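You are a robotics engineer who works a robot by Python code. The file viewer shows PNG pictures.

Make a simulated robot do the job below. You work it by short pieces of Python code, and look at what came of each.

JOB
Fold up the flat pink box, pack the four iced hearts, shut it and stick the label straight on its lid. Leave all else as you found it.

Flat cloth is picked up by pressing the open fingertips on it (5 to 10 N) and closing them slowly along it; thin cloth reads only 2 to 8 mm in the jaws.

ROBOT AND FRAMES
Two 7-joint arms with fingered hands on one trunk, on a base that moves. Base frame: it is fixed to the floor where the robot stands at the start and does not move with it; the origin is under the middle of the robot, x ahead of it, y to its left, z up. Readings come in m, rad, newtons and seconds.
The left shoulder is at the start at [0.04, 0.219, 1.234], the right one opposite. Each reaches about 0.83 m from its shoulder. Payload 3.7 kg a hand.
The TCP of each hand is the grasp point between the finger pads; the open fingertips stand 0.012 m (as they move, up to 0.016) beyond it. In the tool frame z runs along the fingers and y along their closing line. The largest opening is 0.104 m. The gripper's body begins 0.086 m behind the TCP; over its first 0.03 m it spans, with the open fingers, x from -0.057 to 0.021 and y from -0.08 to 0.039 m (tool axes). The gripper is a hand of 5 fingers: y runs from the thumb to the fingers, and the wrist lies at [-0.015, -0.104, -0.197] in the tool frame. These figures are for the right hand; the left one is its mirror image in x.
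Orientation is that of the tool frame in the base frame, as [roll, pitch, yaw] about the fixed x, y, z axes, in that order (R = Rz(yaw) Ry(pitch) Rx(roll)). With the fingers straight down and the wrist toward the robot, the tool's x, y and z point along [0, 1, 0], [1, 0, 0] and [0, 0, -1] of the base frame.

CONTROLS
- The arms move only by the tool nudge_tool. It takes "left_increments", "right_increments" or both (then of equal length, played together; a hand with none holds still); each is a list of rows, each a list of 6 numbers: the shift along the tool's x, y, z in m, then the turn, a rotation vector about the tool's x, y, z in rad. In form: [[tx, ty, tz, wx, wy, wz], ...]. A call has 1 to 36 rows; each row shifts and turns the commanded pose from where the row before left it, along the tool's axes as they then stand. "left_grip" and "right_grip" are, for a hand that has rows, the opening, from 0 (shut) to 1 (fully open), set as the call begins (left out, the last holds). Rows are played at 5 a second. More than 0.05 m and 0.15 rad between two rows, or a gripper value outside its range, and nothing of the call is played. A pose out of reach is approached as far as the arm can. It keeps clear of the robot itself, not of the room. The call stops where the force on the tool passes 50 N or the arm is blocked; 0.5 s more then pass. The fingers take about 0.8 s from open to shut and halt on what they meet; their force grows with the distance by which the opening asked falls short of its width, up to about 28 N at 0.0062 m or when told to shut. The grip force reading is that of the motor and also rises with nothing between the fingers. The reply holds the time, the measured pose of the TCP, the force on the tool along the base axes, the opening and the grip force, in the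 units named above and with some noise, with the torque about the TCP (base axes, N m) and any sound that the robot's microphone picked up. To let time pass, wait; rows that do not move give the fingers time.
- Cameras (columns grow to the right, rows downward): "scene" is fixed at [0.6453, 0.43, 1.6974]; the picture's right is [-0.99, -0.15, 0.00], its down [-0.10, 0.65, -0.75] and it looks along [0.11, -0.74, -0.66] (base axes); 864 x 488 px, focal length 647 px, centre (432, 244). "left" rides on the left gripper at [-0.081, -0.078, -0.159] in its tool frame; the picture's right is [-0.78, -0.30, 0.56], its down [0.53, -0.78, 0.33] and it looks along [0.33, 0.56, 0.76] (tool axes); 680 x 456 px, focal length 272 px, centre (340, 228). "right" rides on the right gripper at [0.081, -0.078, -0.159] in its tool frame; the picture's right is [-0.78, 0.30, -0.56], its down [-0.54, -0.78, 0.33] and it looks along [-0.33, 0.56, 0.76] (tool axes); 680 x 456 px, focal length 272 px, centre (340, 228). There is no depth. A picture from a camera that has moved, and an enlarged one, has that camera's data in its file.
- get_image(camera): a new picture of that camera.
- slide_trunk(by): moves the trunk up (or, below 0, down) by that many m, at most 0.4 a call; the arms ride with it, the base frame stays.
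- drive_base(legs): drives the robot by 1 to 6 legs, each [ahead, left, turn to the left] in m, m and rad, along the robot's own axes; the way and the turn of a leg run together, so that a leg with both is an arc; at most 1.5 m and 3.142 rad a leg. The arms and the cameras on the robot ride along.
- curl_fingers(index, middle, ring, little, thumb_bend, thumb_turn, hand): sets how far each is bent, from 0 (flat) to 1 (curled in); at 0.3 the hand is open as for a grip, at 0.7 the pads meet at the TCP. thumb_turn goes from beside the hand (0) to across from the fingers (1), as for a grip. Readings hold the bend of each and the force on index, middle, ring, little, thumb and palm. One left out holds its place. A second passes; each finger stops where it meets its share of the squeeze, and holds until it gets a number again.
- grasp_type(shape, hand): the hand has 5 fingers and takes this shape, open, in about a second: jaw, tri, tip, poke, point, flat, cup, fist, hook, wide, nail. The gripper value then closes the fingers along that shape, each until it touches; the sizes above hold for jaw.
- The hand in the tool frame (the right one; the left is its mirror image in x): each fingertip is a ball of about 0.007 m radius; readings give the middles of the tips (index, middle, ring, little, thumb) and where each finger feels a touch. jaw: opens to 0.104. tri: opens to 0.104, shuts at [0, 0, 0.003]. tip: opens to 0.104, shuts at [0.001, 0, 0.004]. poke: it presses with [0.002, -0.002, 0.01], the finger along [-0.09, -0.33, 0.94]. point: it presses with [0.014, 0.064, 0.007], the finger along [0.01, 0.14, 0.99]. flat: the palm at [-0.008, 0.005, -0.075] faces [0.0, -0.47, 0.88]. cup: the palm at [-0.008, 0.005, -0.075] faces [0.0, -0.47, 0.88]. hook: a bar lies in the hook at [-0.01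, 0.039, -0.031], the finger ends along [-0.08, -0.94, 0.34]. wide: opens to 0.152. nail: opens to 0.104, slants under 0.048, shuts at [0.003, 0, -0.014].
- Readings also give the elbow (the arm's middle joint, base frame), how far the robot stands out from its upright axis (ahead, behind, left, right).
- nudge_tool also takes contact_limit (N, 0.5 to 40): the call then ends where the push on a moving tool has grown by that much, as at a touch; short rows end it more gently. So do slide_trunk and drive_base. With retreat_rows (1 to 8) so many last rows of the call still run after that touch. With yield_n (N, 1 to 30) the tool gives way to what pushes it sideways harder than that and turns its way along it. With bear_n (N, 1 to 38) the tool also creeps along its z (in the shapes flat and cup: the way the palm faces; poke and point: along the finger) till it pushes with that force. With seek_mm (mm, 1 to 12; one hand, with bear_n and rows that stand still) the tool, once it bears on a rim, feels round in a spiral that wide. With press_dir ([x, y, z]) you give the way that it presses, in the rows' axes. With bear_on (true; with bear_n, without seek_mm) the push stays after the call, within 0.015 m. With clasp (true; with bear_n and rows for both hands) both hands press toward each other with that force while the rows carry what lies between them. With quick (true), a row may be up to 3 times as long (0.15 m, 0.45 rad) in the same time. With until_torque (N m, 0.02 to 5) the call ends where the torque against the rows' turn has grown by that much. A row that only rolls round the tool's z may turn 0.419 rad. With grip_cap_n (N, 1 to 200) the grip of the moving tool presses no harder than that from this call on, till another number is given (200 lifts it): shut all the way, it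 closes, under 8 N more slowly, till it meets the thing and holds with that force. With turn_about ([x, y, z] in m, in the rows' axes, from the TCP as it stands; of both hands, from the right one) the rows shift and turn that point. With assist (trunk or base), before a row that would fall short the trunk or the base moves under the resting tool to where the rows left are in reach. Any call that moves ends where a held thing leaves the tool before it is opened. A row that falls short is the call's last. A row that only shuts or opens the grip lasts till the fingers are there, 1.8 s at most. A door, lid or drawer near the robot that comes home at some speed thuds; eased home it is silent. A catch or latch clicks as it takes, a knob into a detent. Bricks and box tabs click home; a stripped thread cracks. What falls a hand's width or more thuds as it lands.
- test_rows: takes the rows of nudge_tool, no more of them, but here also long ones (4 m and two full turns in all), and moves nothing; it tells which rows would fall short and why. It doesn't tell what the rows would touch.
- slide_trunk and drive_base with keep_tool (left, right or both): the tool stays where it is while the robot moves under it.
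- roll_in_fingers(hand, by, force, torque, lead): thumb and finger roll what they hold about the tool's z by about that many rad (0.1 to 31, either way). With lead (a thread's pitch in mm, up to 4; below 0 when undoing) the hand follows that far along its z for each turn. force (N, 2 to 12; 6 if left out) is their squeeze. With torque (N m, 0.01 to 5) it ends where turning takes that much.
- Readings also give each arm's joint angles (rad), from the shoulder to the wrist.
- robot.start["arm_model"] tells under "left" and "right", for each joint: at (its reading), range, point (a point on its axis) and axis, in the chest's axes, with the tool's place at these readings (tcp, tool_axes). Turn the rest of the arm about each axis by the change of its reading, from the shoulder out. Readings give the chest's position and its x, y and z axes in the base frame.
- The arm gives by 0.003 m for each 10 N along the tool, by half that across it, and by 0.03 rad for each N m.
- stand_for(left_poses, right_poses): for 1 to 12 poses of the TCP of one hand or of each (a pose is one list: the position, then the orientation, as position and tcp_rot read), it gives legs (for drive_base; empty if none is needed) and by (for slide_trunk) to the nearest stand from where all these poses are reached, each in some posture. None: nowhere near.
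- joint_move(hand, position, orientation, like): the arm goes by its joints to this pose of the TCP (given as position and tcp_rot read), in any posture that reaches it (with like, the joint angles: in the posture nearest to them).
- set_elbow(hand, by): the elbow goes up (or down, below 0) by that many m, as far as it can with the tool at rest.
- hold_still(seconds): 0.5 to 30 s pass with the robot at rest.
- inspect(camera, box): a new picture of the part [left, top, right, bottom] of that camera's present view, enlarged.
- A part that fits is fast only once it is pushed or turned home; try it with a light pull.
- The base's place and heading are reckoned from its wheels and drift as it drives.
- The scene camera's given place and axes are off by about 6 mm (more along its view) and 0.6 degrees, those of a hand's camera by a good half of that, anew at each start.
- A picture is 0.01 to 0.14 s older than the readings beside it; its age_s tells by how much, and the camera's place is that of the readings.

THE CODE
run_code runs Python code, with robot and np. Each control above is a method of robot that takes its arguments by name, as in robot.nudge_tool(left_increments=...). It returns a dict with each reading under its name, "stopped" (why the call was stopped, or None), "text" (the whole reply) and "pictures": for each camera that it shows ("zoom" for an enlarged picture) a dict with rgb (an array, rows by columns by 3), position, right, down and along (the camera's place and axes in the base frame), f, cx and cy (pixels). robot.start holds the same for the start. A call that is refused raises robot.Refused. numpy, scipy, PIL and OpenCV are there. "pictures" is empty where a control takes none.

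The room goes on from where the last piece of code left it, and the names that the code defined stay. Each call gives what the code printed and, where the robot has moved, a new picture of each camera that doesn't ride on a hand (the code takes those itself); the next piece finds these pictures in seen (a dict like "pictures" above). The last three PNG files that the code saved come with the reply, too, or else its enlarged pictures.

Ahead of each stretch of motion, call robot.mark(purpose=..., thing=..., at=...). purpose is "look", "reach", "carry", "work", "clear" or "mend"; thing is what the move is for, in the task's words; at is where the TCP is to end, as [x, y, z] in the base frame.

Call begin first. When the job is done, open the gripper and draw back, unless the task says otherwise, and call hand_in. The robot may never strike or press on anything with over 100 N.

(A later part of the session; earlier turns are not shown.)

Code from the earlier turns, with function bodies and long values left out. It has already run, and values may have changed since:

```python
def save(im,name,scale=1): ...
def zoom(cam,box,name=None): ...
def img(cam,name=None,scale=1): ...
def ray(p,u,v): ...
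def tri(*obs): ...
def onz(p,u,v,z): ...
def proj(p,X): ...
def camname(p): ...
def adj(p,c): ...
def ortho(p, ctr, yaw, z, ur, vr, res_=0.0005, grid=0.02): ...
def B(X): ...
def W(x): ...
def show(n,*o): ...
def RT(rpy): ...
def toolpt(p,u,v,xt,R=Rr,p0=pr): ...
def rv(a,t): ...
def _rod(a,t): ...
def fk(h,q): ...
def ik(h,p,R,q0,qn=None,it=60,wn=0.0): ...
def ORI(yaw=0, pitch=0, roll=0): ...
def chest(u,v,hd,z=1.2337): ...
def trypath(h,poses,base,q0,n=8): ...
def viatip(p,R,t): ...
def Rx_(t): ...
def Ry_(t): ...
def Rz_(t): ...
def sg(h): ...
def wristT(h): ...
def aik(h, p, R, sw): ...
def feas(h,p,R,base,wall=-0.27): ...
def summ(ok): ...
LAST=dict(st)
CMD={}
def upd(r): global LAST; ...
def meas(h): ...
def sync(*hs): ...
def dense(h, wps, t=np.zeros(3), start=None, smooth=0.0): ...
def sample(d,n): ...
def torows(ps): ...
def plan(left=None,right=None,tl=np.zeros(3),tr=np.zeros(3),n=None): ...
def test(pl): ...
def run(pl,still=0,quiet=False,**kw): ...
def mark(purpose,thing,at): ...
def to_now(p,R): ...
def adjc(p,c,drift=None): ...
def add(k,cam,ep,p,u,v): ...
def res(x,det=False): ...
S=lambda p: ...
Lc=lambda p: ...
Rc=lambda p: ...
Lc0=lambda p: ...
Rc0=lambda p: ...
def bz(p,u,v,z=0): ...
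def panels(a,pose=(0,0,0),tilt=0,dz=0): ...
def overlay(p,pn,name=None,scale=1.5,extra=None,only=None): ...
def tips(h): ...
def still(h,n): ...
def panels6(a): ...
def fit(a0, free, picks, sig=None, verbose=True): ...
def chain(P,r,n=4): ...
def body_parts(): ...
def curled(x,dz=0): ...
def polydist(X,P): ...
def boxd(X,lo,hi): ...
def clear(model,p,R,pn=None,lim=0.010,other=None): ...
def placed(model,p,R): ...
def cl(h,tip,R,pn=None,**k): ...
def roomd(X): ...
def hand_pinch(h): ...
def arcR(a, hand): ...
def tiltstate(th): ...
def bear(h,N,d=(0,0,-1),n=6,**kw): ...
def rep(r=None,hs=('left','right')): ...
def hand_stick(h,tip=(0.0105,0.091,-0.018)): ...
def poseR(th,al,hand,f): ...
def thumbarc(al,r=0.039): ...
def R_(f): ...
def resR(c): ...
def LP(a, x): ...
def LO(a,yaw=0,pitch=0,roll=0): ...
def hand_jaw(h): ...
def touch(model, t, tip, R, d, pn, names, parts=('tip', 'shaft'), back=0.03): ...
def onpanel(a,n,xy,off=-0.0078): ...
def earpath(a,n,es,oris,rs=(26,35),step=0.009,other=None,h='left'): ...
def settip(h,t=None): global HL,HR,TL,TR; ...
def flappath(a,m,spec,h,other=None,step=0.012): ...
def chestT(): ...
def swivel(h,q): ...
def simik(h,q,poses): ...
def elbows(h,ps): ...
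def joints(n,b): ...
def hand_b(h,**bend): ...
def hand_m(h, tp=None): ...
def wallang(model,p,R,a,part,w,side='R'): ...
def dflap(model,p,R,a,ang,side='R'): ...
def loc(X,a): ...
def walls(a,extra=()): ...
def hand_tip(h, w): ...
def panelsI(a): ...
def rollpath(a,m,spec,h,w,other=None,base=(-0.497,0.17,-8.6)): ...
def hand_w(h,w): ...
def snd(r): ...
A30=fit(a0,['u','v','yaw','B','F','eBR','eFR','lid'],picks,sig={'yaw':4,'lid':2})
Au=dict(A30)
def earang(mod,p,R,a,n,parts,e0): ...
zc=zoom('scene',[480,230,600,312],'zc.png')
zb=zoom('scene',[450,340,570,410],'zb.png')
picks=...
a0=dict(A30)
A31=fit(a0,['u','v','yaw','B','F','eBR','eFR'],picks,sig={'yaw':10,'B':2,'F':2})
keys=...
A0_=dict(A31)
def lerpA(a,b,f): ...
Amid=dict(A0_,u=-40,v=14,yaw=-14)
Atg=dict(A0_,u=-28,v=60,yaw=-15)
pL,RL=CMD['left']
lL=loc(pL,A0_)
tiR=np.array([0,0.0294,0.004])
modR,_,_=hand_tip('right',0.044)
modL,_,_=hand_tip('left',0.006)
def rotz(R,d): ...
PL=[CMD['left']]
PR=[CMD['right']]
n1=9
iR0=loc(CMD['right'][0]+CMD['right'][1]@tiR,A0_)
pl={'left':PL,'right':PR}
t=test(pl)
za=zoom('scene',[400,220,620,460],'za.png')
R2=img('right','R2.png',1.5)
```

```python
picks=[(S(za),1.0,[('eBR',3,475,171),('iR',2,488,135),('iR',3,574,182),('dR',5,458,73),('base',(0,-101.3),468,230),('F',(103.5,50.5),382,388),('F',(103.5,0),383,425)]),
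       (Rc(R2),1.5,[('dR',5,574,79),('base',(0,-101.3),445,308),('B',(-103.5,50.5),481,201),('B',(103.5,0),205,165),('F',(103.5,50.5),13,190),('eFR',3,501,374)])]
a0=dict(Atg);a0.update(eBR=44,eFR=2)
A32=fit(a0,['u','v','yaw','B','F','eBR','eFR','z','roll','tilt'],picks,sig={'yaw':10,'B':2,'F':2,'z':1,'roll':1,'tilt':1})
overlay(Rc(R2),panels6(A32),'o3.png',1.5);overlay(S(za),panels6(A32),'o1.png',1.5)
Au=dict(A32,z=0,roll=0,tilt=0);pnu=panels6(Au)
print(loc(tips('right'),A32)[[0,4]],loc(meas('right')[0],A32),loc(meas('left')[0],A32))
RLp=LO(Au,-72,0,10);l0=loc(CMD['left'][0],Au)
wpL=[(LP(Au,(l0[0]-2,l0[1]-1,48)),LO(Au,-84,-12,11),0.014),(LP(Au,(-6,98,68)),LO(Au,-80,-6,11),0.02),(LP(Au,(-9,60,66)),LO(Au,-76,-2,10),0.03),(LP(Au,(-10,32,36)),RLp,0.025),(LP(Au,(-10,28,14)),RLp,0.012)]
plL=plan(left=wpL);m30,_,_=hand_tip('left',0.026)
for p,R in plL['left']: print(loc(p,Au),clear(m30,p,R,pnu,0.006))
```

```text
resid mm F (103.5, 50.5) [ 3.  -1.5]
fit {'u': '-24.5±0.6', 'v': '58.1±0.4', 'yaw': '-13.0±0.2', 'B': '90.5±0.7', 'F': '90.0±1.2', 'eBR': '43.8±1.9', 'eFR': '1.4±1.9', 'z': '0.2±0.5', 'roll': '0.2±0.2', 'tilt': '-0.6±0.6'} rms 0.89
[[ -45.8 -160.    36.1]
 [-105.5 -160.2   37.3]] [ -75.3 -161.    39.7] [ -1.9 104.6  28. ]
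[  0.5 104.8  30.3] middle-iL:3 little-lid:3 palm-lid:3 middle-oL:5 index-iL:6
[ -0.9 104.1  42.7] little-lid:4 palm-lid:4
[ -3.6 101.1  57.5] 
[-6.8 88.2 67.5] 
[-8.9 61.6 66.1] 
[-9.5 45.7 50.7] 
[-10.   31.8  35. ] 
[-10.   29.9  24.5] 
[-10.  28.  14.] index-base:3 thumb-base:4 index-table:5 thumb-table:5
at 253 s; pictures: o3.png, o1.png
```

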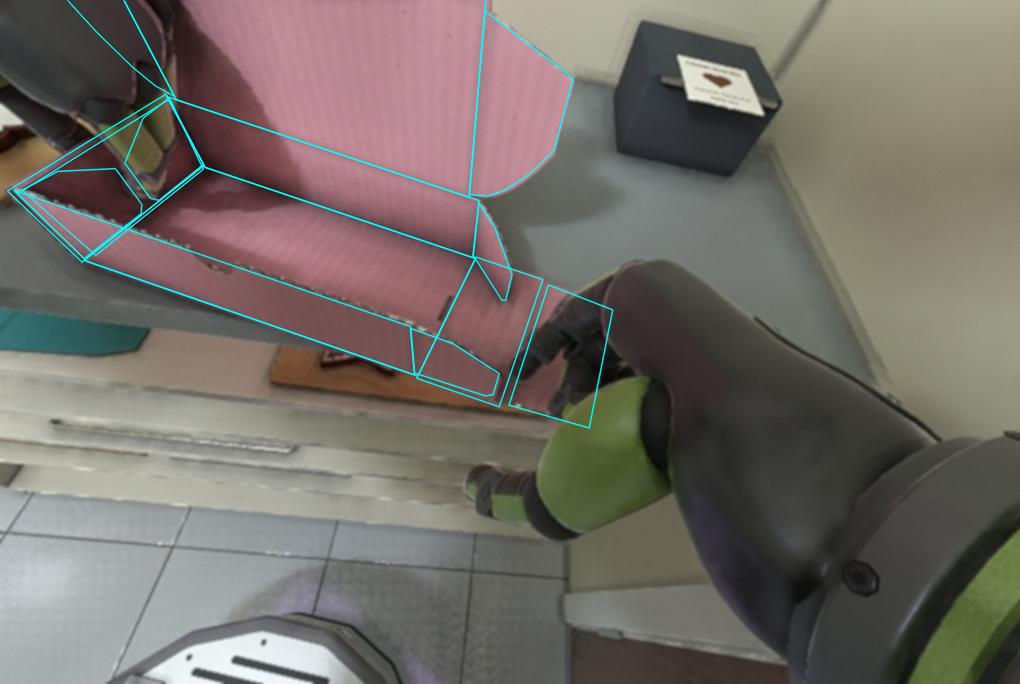

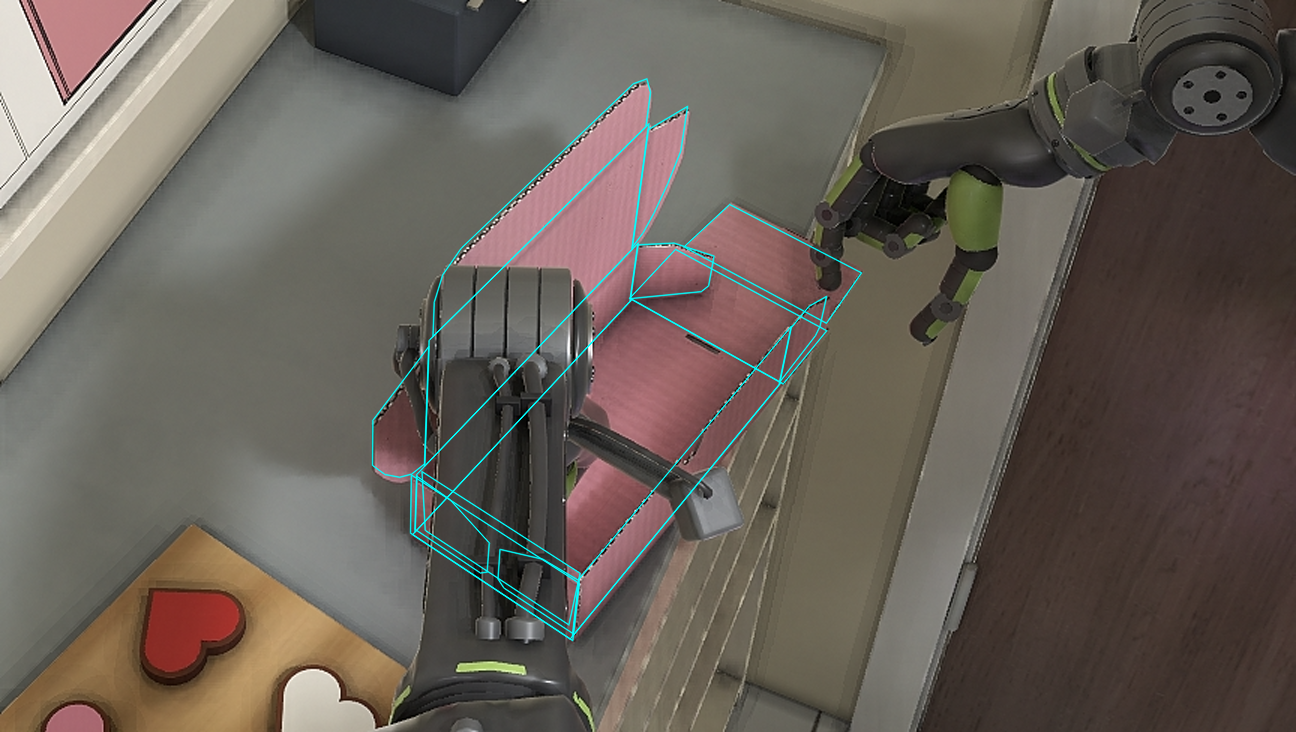

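```python
wpR=[(LP(Au,(-68,-165,39)),LO(Au,0,0,27),0.004),(LP(Au,(-25,-165,36)),LO(Au,0,0,30),0.02),(LP(Au,(-7,-155,34)),LO(Au,0,0,32),0.012),(LP(Au,(-6,-136,33)),LO(Au,0,0,32),0.008)]
wpL[-1]=(LP(Au,(-10,28,11.5)),RLp,0.010)
pl=plan(left=wpL,right=wpR)
for h in pl: pl[h]=[pl[h][0]]+pl[h]
m104,_,_=hand_tip('right',0.104)
for (p,R),(p2,R2_) in zip(pl['right'],pl['left']): print(loc(p,Au),clear(m104,p,R,pnu,0.006,other=placed(m30,p2,R2_)))
elbows('right',pl['right']);t=test(pl)
mark('reach','floor of the box (left hand holds it down) and its right ears',wpL[-1][0])
if 'every row' in t['text']:
    r=run(pl,left_grip=0.27,right_grip=1.0)
    if not r.get('stopped'): r=bear('left',13,n=5)
print(loc(tips('left'),Au)[[0,4]],loc(tips('right'),Au)[[0,4]])
za=zoom('scene',[400,220,620,460],'za.png');R2=img('right','R2.png',1.5);L2=img('left','L2.png',1.5)
```

```text
[ -74.8 -161.9   39.6] 
[ -74.8 -161.9   39.6] 
[ -71.5 -163.4   39.3] 
[ -68.2 -164.9   39. ] 
[ -51.2 -165.    37.8] 
[ -33.2 -165.    36.6] 
[ -19.8 -162.1   35.4] 
[ -10.4 -156.9   34.4] 
[  -6.8 -150.4   33.8] 
[  -6.4 -143.2   33.4] thumb-eFR:5
[  -6. -136.   33.] thumb-eFR:4
right elbow v min -0.196 max -0.181, wrist v min -0.182; last q [ 0.05  0.41 -0.11  1.9   0.68 -1.08  0.48] swivel 25
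rows 10 TEST: every row is in reach
left fingertips at the last pose, as now bent (base frame): [[0.634, -0.228, 0.829], [0.636, -0.216, 0.892], [0.651, -0.217, 0.902], [0.662, -0.218, 0.909], [0.637, -0.212, 0.83]]
right fingertips at the last pose, as now bent (base frame): [[0.587, -0.375, 0.851], [0.541, -0.388, 0.89], [0.529, -0.402, 0.888], [0.522, -0.413, 0.888], [0.535, -0.346, 0.852]]
extra {'left_touch': [[-0.0031, 0.0221, 0.0117], None, None, None, None]}
left tcp [-0.0294  0.0873  0.0132] err [-1.5 -0.3  1.7] 0.004 F [-0.9  1.1  3.9] M [-0.09  0.    0.01] w 0.0285 ff [4.1, 0.1, 0.0, 0.0, 0.0, 0.0]
    q [0.99, 0.442, -1.422, 1.571, 1.044, -0.794, -0.278] elbow [-0.164  0.461  0.254] index [-27.1  67.8   9.8] [0.0, 0.0196, 0.0035]
right tcp [-0.0619 -0.0707  0.0329] err [-1.   2.4 -0.1] 0.007 F [-0.4  0.1  0.2] M [-0.01 -0.01 -0.02] w 0.0917 ff [0.0, 0.0, 0.1, 0.0, 0.0, 0.1]
    q [0.042, 0.41, -0.11, 1.916, 0.663, -1.089, 0.499] elbow [-0.476 -0.18   0.122] index [ -5.3 -82.7  31.2] [0.0002, 0.0579, 0.0021]
{'left_mean force': [-0.18, 0.37, 11.07], 'left_still pressing with': 13, 'left_touch': [[-0.0018, 0.0249, 0.0127], None, None, None, [-0.0013, -0.027, 0.0128]], 'right_mean force': [0.06, 0.0, -0.03]}
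left tcp [-0.0291  0.0844  0.0134] err [0. 0. 0.] 0.000 F [-1.1 -0.2 14.8] M [ 0.04 -0.02 -0.04] w 0.029 ff [7.1, 0.0, 0.0, 0.1, 8.8, 0.0]
    q [0.986, 0.436, -1.422, 1.564, 1.04, -0.787, -0.283] elbow [-0.164  0.46   0.252] index [-26.6  62.   10. ] [0.0, 0.0225, 0.0036]
[0.57, 0.93, 0.95, 0.96, 0.58, 1.0] [0.0, 0.0225, 0.0036] [[-0.0266  0.062   0.01  ]
 [-0.0299  0.0888  0.0605]
 [-0.0144  0.093   0.0729]]
[[ -2.9   3.4  10. ]
 [-16.3  47.8  10.3]] [[  50.2 -133.2   31.3]
 [ -68.  -133.8   31.7]]
at 264 s; pictures: scene, za.png, R2.png, L2.png
```

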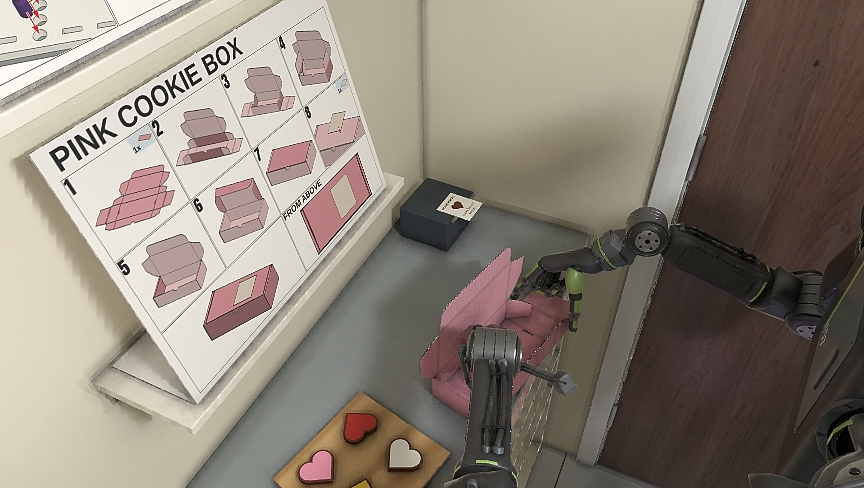

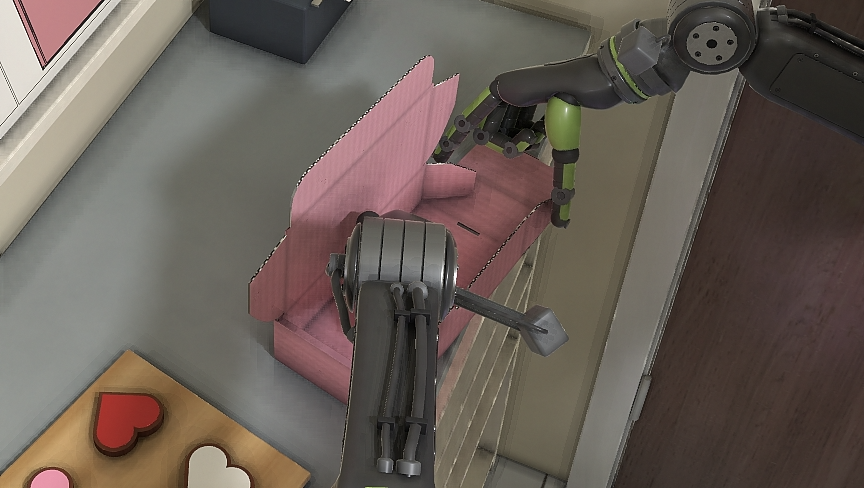

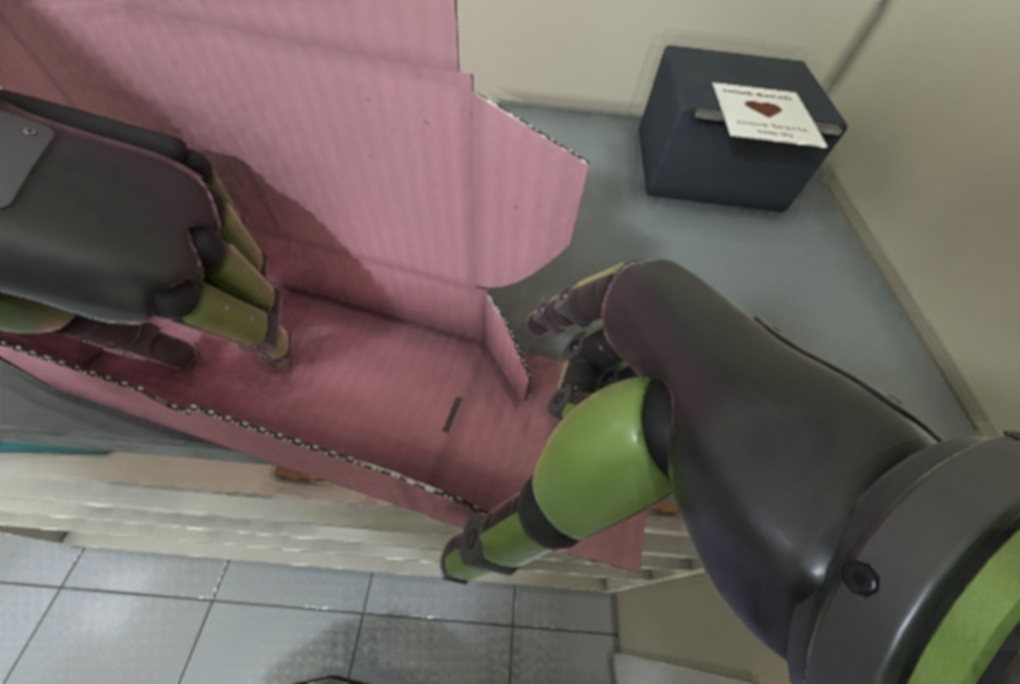

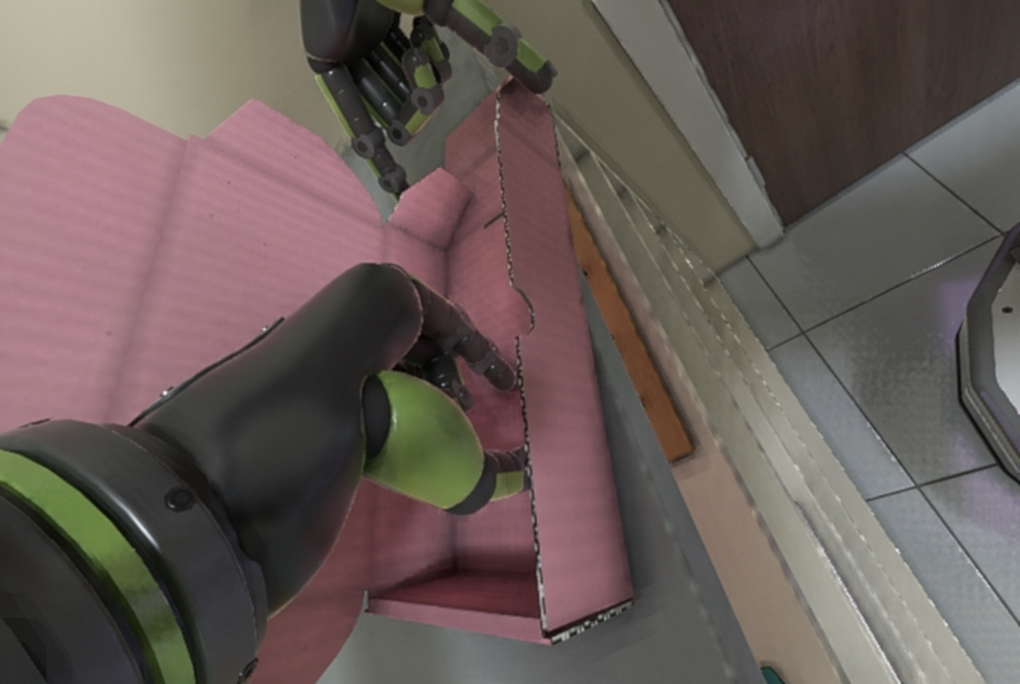

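```python
mark('work','right ears of the box (fold them in)',LP(Au,(0,-84,33)))
pl=plan(right=[(LP(Au,(-2,-133,33.5)),LO(Au,0,0,31),0.003),(LP(Au,(1,-121,33)),LO(Au,0,0,26),0.005)])
r=run(pl,still=1,right_grip=0.044/0.104);print(LAST['right_fingertips'],loc(tips('right'),Au)[[0,4]])
R2=img('right','R2.png',1.5);zc=zoom('scene',[480,255,600,345],'zc.png');L2=img('left','L2.png',1.5)
```

```text
extra {'left_still pressing with': 13, 'left_touch': [[-0.0033, 0.0218, 0.0118], None, None, None, [-0.0042, -0.0244, 0.0111]], 'right_touch': [[0.0, 0.0451, -0.0142], None, None, None, [0.0056, -0.0355, 0.0059]], 'stopped in row 6 (right hand)': 'the held thing left the tool; the commanded pose is now the measured one'}
STOPPED: stopped in row 6 (right hand): the held thing left the tool; the commanded pose is now the measured one
right tcp [-0.0495 -0.0593  0.0334] err [0. 0. 0.] 0.000 F [-0.1 -0.4 -0.2] M [0.   0.   0.05] w 0.0501 ff [0.5, 0.0, 0.0, 0.0, 0.5, 0.0]
    q [0.103, 0.372, -0.187, 1.92, 0.51, -1.159, 0.546] elbow [-0.459 -0.171  0.119] index [-19.6 -64.1  29.9] [0.0003, 0.0303, 0.0041]
[[0.0003, 0.0303, 0.0041], [-0.0087, -0.0036, -0.0471], [-0.0252, -0.0071, -0.0557], [-0.0358, -0.0083, -0.0617], [-0.0014, -0.0369, 0.0032]] [[  32.3 -118.    29.9]
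 [ -34.9 -119.7   29.8]]
at 267 s; pictures: scene, R2.png, zc.png, L2.png
```

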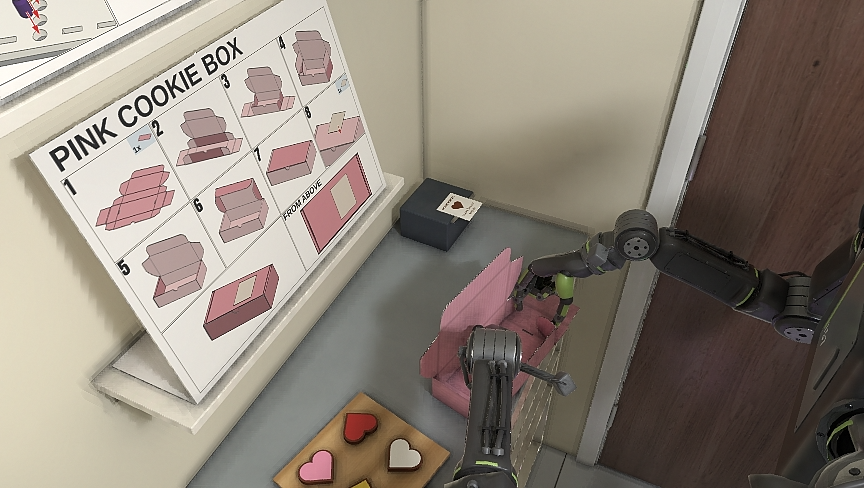

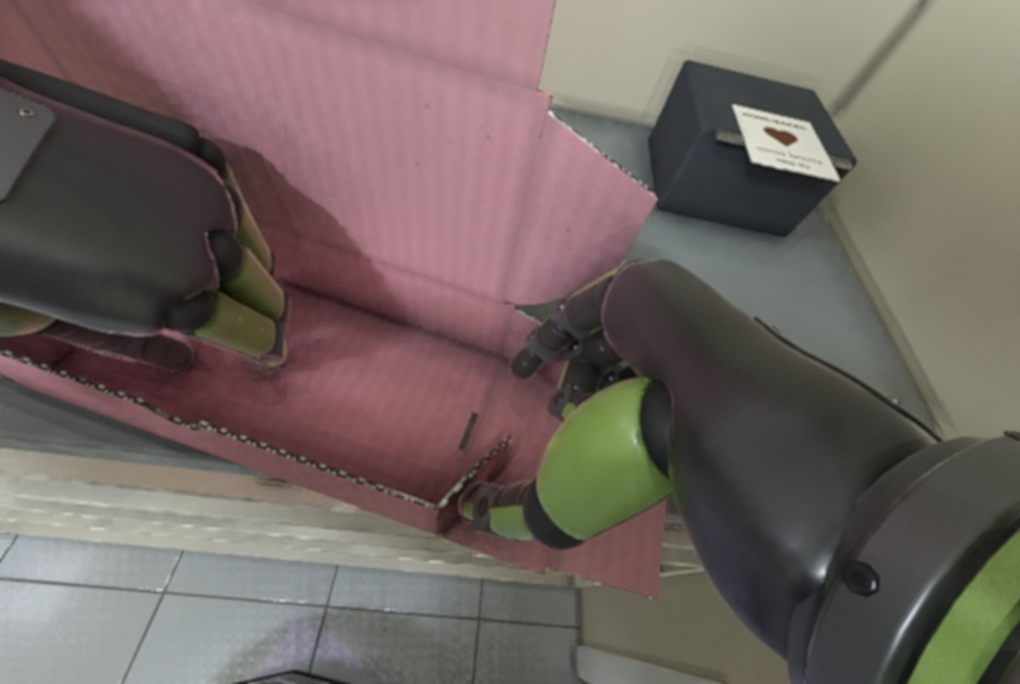

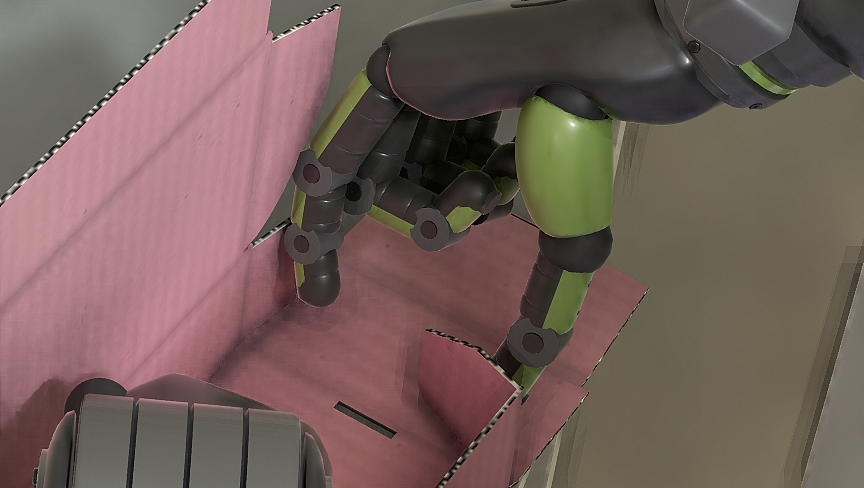

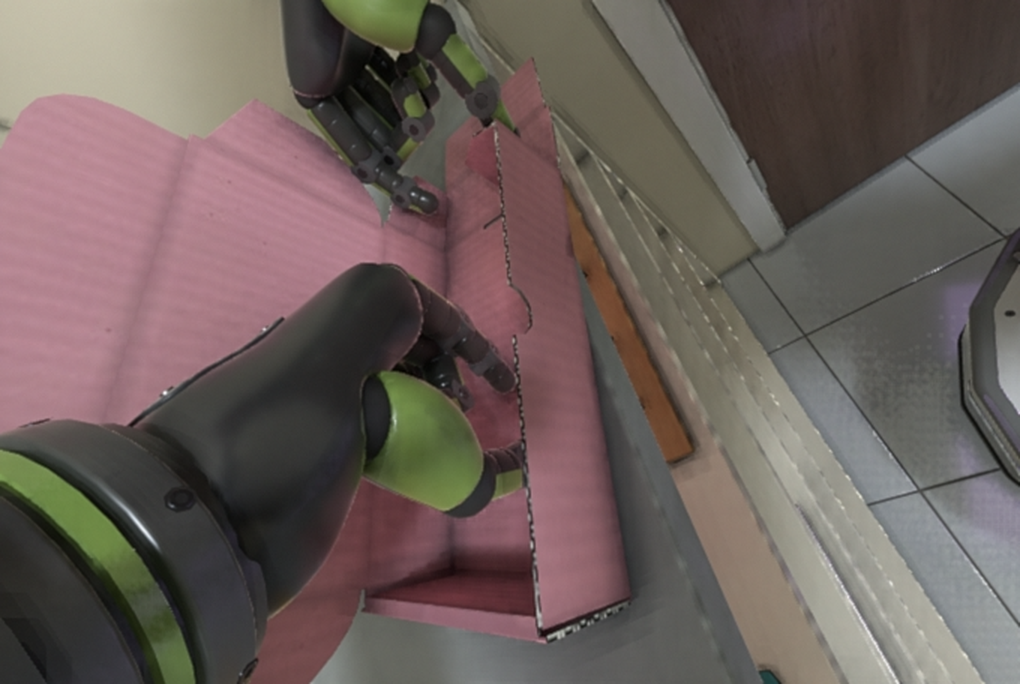

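```python
mR,tiR,ttR=hand_tip('right',0.046);oth=placed(m30,*meas('left'))
def sim_ears(wps,eF,eB,bparts=('index',),back=True):
    for p,R in wps:
        eF=earang(mR,p,R,Au,'eFR',['thumb'],eF)
        if back: eB=earang(mR,p,R,Au,'eBR',list(bparts),eB)
        b=dict(Au);b.update(eBR=eB,eFR=eF)
        print('F',eF,'B',eB,'i',loc(p+R@tiR,Au),'t',loc(p+R@ttR,Au),clear(mR,p,R,panels6(b),0.005,other=oth))
def at(t,xyz,o): R=LO(Au,*o);return (LP(Au,xyz)-R@t,R)
F1=[at(ttR,(-27,-113,31),(-6,0,25)),at(ttR,(-24,-101,31),(-15,0,22)),at(ttR,(-25,-91,31),(-22,0,20)),at(ttR,(-27,-85,31),(-25,0,19))]
sim_ears(F1,60,10,back=False)
print('retreat')
F2=[at(ttR,(-22,-100,31),(-25,0,22)),at(tiR,(30,-150,30),(-18,0,26)),at(tiR,(33,-162,30),(-8,0,28)),at(tiR,(42,-146,30),(4,0,28))]
sim_ears(F2,80,30,back=False)
print('back')
F3=[at(tiR,(34,-132,30),(12,0,27)),at(tiR,(24,-122,30),(22,0,22)),at(tiR,(19.5,-111,30),(27,0,14)),at(tiR,(20,-97,30),(27,0,8)),at(tiR,(24,-87,30),(24,0,6))]
sim_ears(F3,80,44)
```

```text
F 88.0 B 10 i [  33.2 -118.6   30.7] t [ -27. -113.   31.] thumb-eFR:0 index-eBR:1 index-dR:3
F 114.0 B 10 i [  34.6 -116.    30.7] t [ -24. -101.   31.] thumb-eFR:0 index-eBR:0 index-dR:2
F 136.0 B 10 i [  31.3 -113.    30.6] t [-25. -91.  31.] thumb-eFR:1 index-eBR:4
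F 150.0 B 10 i [  28.1 -110.    30.6] t [-27. -85.  31.] thumb-eFR:0
retreat
F 114.0 B 30 i [  33.1 -125.    30.7] t [ -22. -100.   31.] index-eBR:-8 thumb-eFR:0
F 114.0 B 30 i [  30. -150.   30.] t [ -27.8 -132.    30.3] index-eBR:-1
F 114.0 B 30 i [  33. -162.   30.] t [ -27.  -154.3   30.3] 
F 114.0 B 30 i [  42. -146.   30.] t [ -18.3 -150.9   30.3] 
back
F 80.0 B 44.0 i [  34. -132.   30.] t [ -25.  -145.3   30.3] index-eBR:0
F 80.0 B 70.0 i [  24. -122.   30.] t [ -31.8 -145.3   30.3] index-eBR:1
F 80.0 B 96.0 i [  19.5 -111.    30. ] t [ -34.1 -139.    30.4] index-eBR:1 middle-dR:1 ring-dR:3 palm-dR:4
F 80.0 B 126.0 i [ 20. -97.  30.] t [ -33.6 -125.    30.5] palm-dR:-4 ring-dR:-2 little-dR:-0 index-eBR:0 middle-dR:4
F 90.0 B 148.0 i [ 24. -87.  30.] t [ -31.  -112.1   30.5] palm-dR:-7 little-dR:-5 ring-dR:-3 thumb-eFR:0 index-eBR:1 middle-dR:2 middle-lid:4
at 267 s; pictures: none, as the robot has not moved
```

```python
F3=[at(tiR,(41,-135,31),(6,2,27)),at(tiR,(33,-130,31),(12,4,26)),at(tiR,(24,-122,31),(20,7,22)),at(tiR,(19.5,-111,31),(24,10,15)),at(tiR,(20,-97,31),(22,12,8)),at(tiR,(24,-87,31),(20,12,6))]
sim_ears(F3,80,26)
pl=plan(right=[(p,R,0.008) for p,R in F1]);t=test(pl)
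r=run(pl,contact_limit=4)
print(r.get('right_touch'),loc(tips('right'),Au)[[0,4]]);zc=zoom('scene',[480,255,600,345],'zc.png');Rf=img('right','Rf.png',1.5)
```

```text
F 80.0 B 32.0 i [  41. -135.   31.] t [ -19.2 -141.1   29.4] index-eBR:1
F 80.0 B 48.0 i [  33. -130.   31.] t [ -26.3 -141.4   27.5] index-eBR:0
F 80.0 B 70.0 i [  24. -122.   31.] t [ -33.2 -140.6   24.5] index-eBR:1
F 80.0 B 92.0 i [  19.5 -111.    31. ] t [ -35.9 -133.4   21.3] index-eBR:0
F 80.0 B 120.0 i [ 20. -97.  31.] t [ -35.4 -118.1   19. ] index-eBR:0 thumb-eFR:4
F 108.0 B 140.0 i [ 24. -87.  31.] t [ -32.  -106.6   19. ] index-eBR:0 thumb-eFR:0 thumb-F:3
rows 8 TEST: every row is in reach
right fingertips at the last pose, as now bent (base frame): [[0.602, -0.358, 0.852], [0.562, -0.344, 0.897], [0.545, -0.352, 0.9], [0.535, -0.358, 0.902], [0.562, -0.303, 0.852]]
extra {'left_still pressing with': 13, 'left_touch': [[-0.0037, 0.0233, 0.0118], None, None, None, [-0.0036, -0.0236, 0.0114]], 'right_touch': [None, None, None, None, [-0.003, -0.0454, -0.0133]]}
right tcp [-0.0473 -0.0379  0.0353] err [-1.   0.5  1.4] 0.005 F [ 0.1 -0.1  0. ] M [ 0.05 -0.    0.04] w 0.043 ff [0.0, 0.0, 0.0, 0.0, 1.0, 0.0]
    q [0.127, 0.187, -0.36, 1.988, -0.122, -1.407, 1.025] elbow [-0.438 -0.115  0.106] index [-23.9 -54.7  31.6] [-0.0002, 0.0288, 0.0039]
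[None, None, None, None, [-0.003, -0.0454, -0.0133]] [[  26.  -109.8   31.6]
 [ -27.5  -85.5   31.6]]
at 269 s; pictures: scene, zc.png, Rf.png
```

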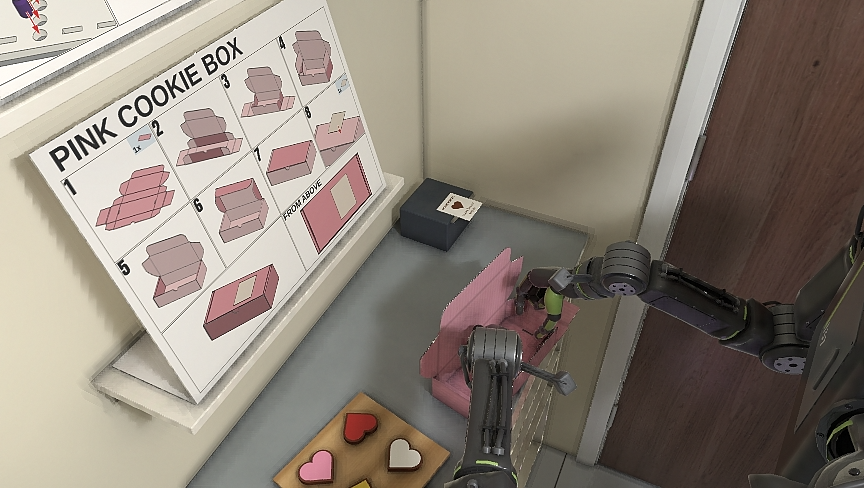

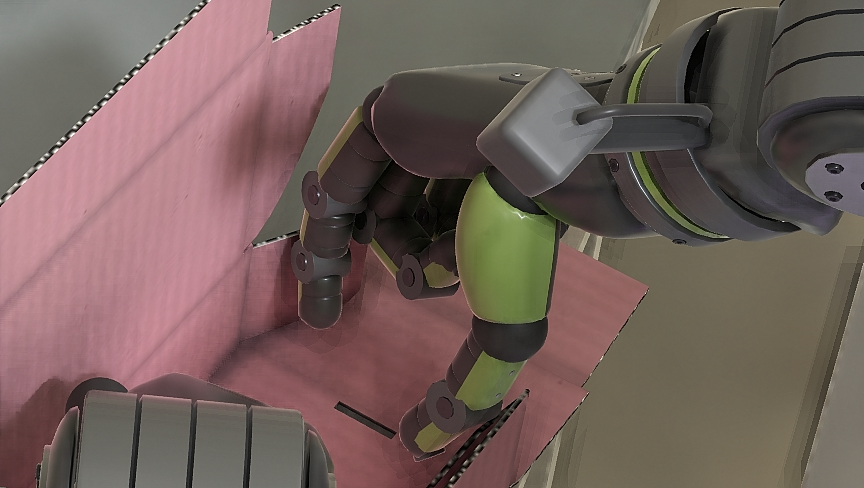

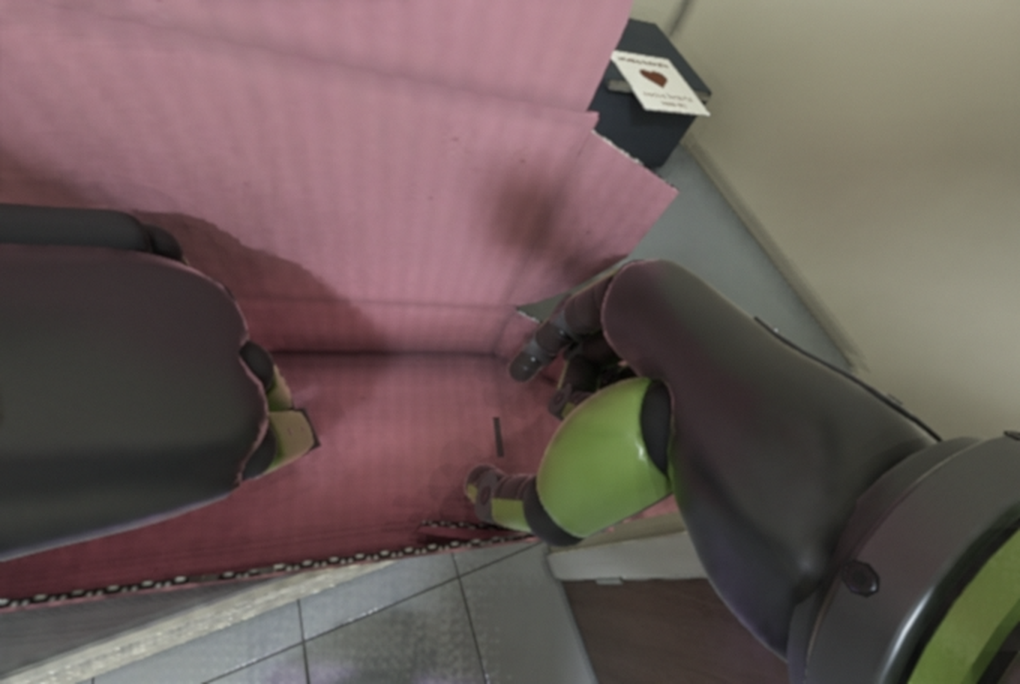

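```python
F2=[(*at(ttR,(-22,-100,31),(-18,0,21)),0.012),(*at(ttR,(-27,-115,31),(-9,0,24)),0.012),(*at(tiR,(22,-142,31),(-3,0,26)),0.012),(*at(tiR,(20,-161,31),(0,0,27)),0.012),(*at(tiR,(36,-164,31),(2,0,28)),0.012),(*at(tiR,(48,-149,31),(4,1,28)),0.012)]
pl=plan(right=F2);t=test(pl)
r=run(pl);print(r.get('right_touch'),loc(tips('right'),Au)[[0,4]]);zc=zoom('scene',[480,255,600,345],'zc.png');Rf=img('right','Rf.png',1.5)
```

```text
rows 11 TEST: every row is in reach
right fingertips at the last pose, as now bent (base frame): [[0.599, -0.401, 0.852], [0.555, -0.414, 0.892], [0.544, -0.43, 0.893], [0.537, -0.44, 0.893], [0.545, -0.375, 0.853]]
extra {'left_still pressing with': 13, 'left_touch': [[-0.0031, 0.0226, 0.0136], None, None, None, [-0.0029, -0.0269, 0.0116]]}
right tcp [-0.042  -0.0944  0.0337] err [-1.1  0.7  0.2] 0.003 F [-0.5 -0.6 -0.1] M [-0.01 -0.   -0.03] w 0.0441 ff [0.0, 0.0, 0.0, 0.0, 0.1, 0.0]
    q [0.154, 0.543, -0.216, 1.819, 0.752, -1.037, 0.478] elbow [-0.452 -0.22   0.146] index [-13.3 -97.6  30.5] [-0.0002, 0.0288, 0.0039]
None [[  45.9 -149.1   30.5]
 [ -12.7 -153.1   29.9]]
at 272 s; pictures: scene, zc.png, Rf.png
```

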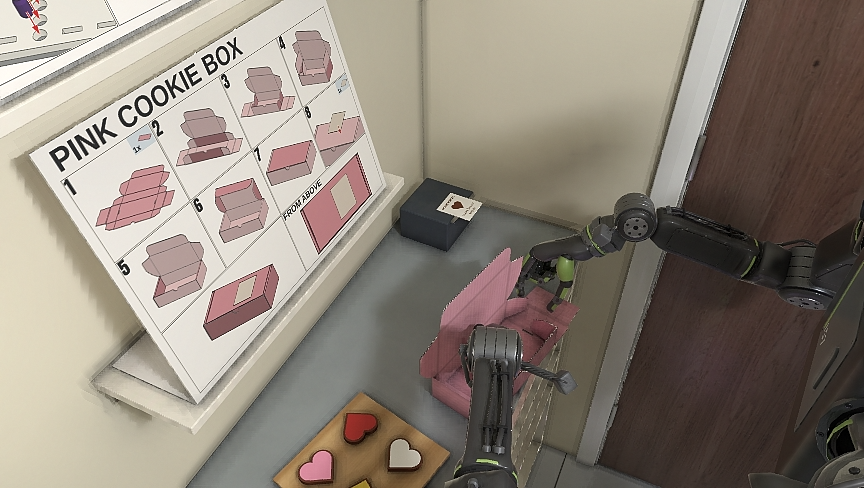

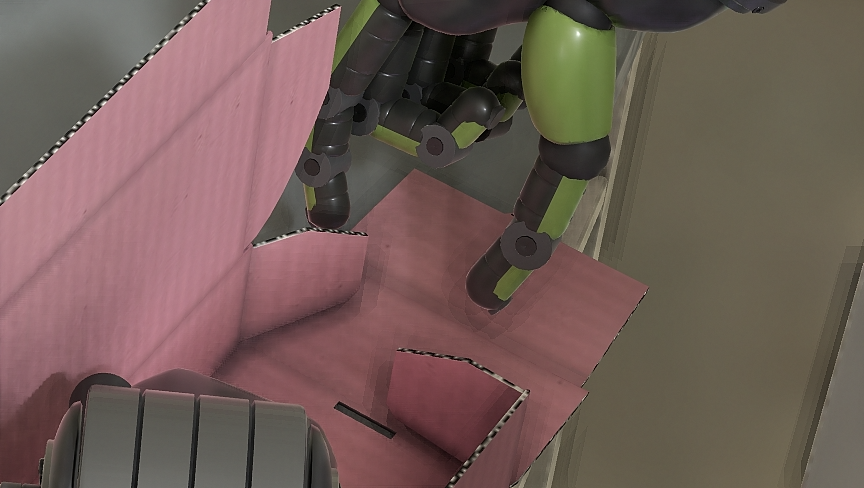

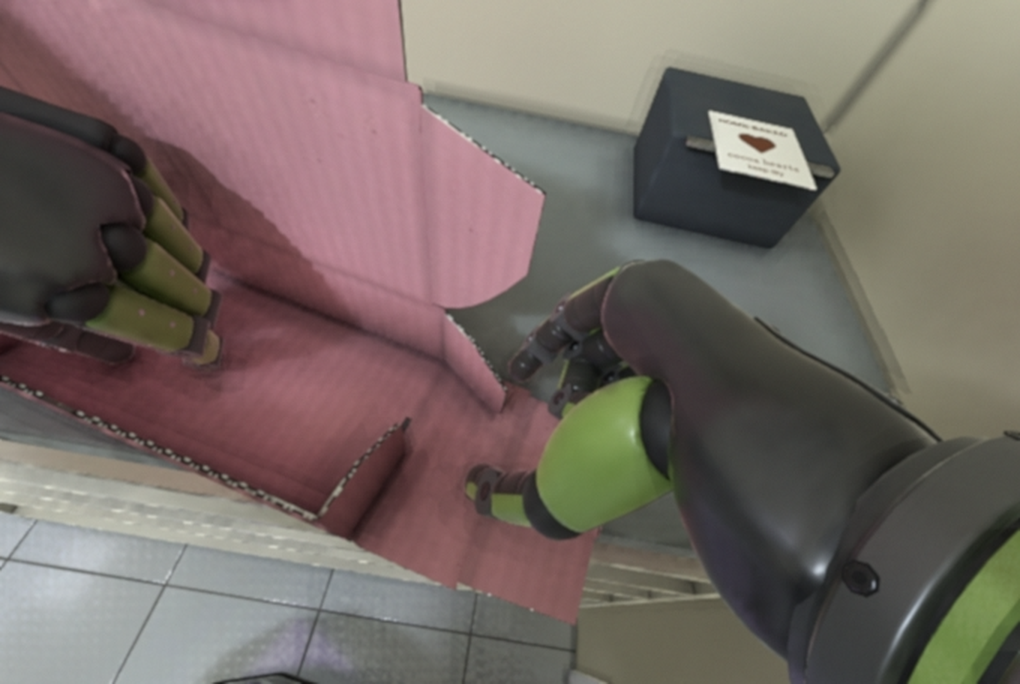

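```python
F3=[at(tiR,(42,-137,31),(6,2,27)),at(tiR,(34,-130,31),(12,4,26)),at(tiR,(25,-122,31),(20,7,22)),at(tiR,(20.5,-111,31),(23,10,15)),at(tiR,(21,-97,31),(21,12,9)),at(tiR,(25,-87,31),(19,12,7)),at(tiR,(28.5,-83.5,31),(18,12,7))]
sim_ears(F3[-3:],88,100)
pl=plan(right=[(p,R,0.009) for p,R in F3]);t=test(pl)
r=run(pl,contact_limit=4)
print(r.get('right_touch'),loc(tips('right'),Au)[[0,4]]);zc=zoom('scene',[480,255,600,345],'zc.png');Rf=img('right','Rf.png',1.5);L2=img('left','L2.png',1.5)
```

```text
F 88.0 B 122.0 i [ 21. -97.  31.] t [ -34.9 -117.    19. ] index-eBR:1 thumb-eFR:5
F 110.0 B 142.0 i [ 25. -87.  31.] t [ -31.4 -105.4   19. ] thumb-eFR:0 index-eBR:0 thumb-F:3
F 124.0 B 152.0 i [ 28.5 -83.5  31. ] t [ -28.2 -100.9   19. ] index-eBR:0 thumb-eFR:0 thumb-F:4
rows 12 TEST: every row is in reach
right fingertips at the last pose, as now bent (base frame): [[0.615, -0.335, 0.852], [0.57, -0.34, 0.894], [0.562, -0.355, 0.9], [0.557, -0.366, 0.904], [0.558, -0.321, 0.841]]
extra {'left_still pressing with': 13, 'left_touch': [[-0.0036, 0.0209, 0.0116], None, None, None, [-0.0042, -0.0249, 0.0116]], 'right_touch': [[-0.0003, 0.0422, -0.0103], None, None, None, [0.0081, -0.0426, -0.0239]]}
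right tcp [-0.0464 -0.0348  0.0279] err [-1.2 -2.3 -0.4] 0.004 F [-1.  -2.4  1.3] M [0.03 0.04 0.05] w 0.043 ff [0.8, 0.0, 0.0, 0.1, 1.5, 0.1]
    q [0.119, 0.419, -0.4, 1.965, 0.284, -1.031, 0.377] elbow [-0.45  -0.182  0.123] index [-17.5 -32.7  30.1] [-0.0002, 0.0288, 0.0039]
[[-0.0003, 0.0422, -0.0103], None, None, None, [0.0081, -0.0426, -0.0239]] [[  27.2  -86.8   30.1]
 [ -27.8 -103.7   18.1]]
at 277 s; pictures: scene, zc.png, Rf.png, L2.png
```

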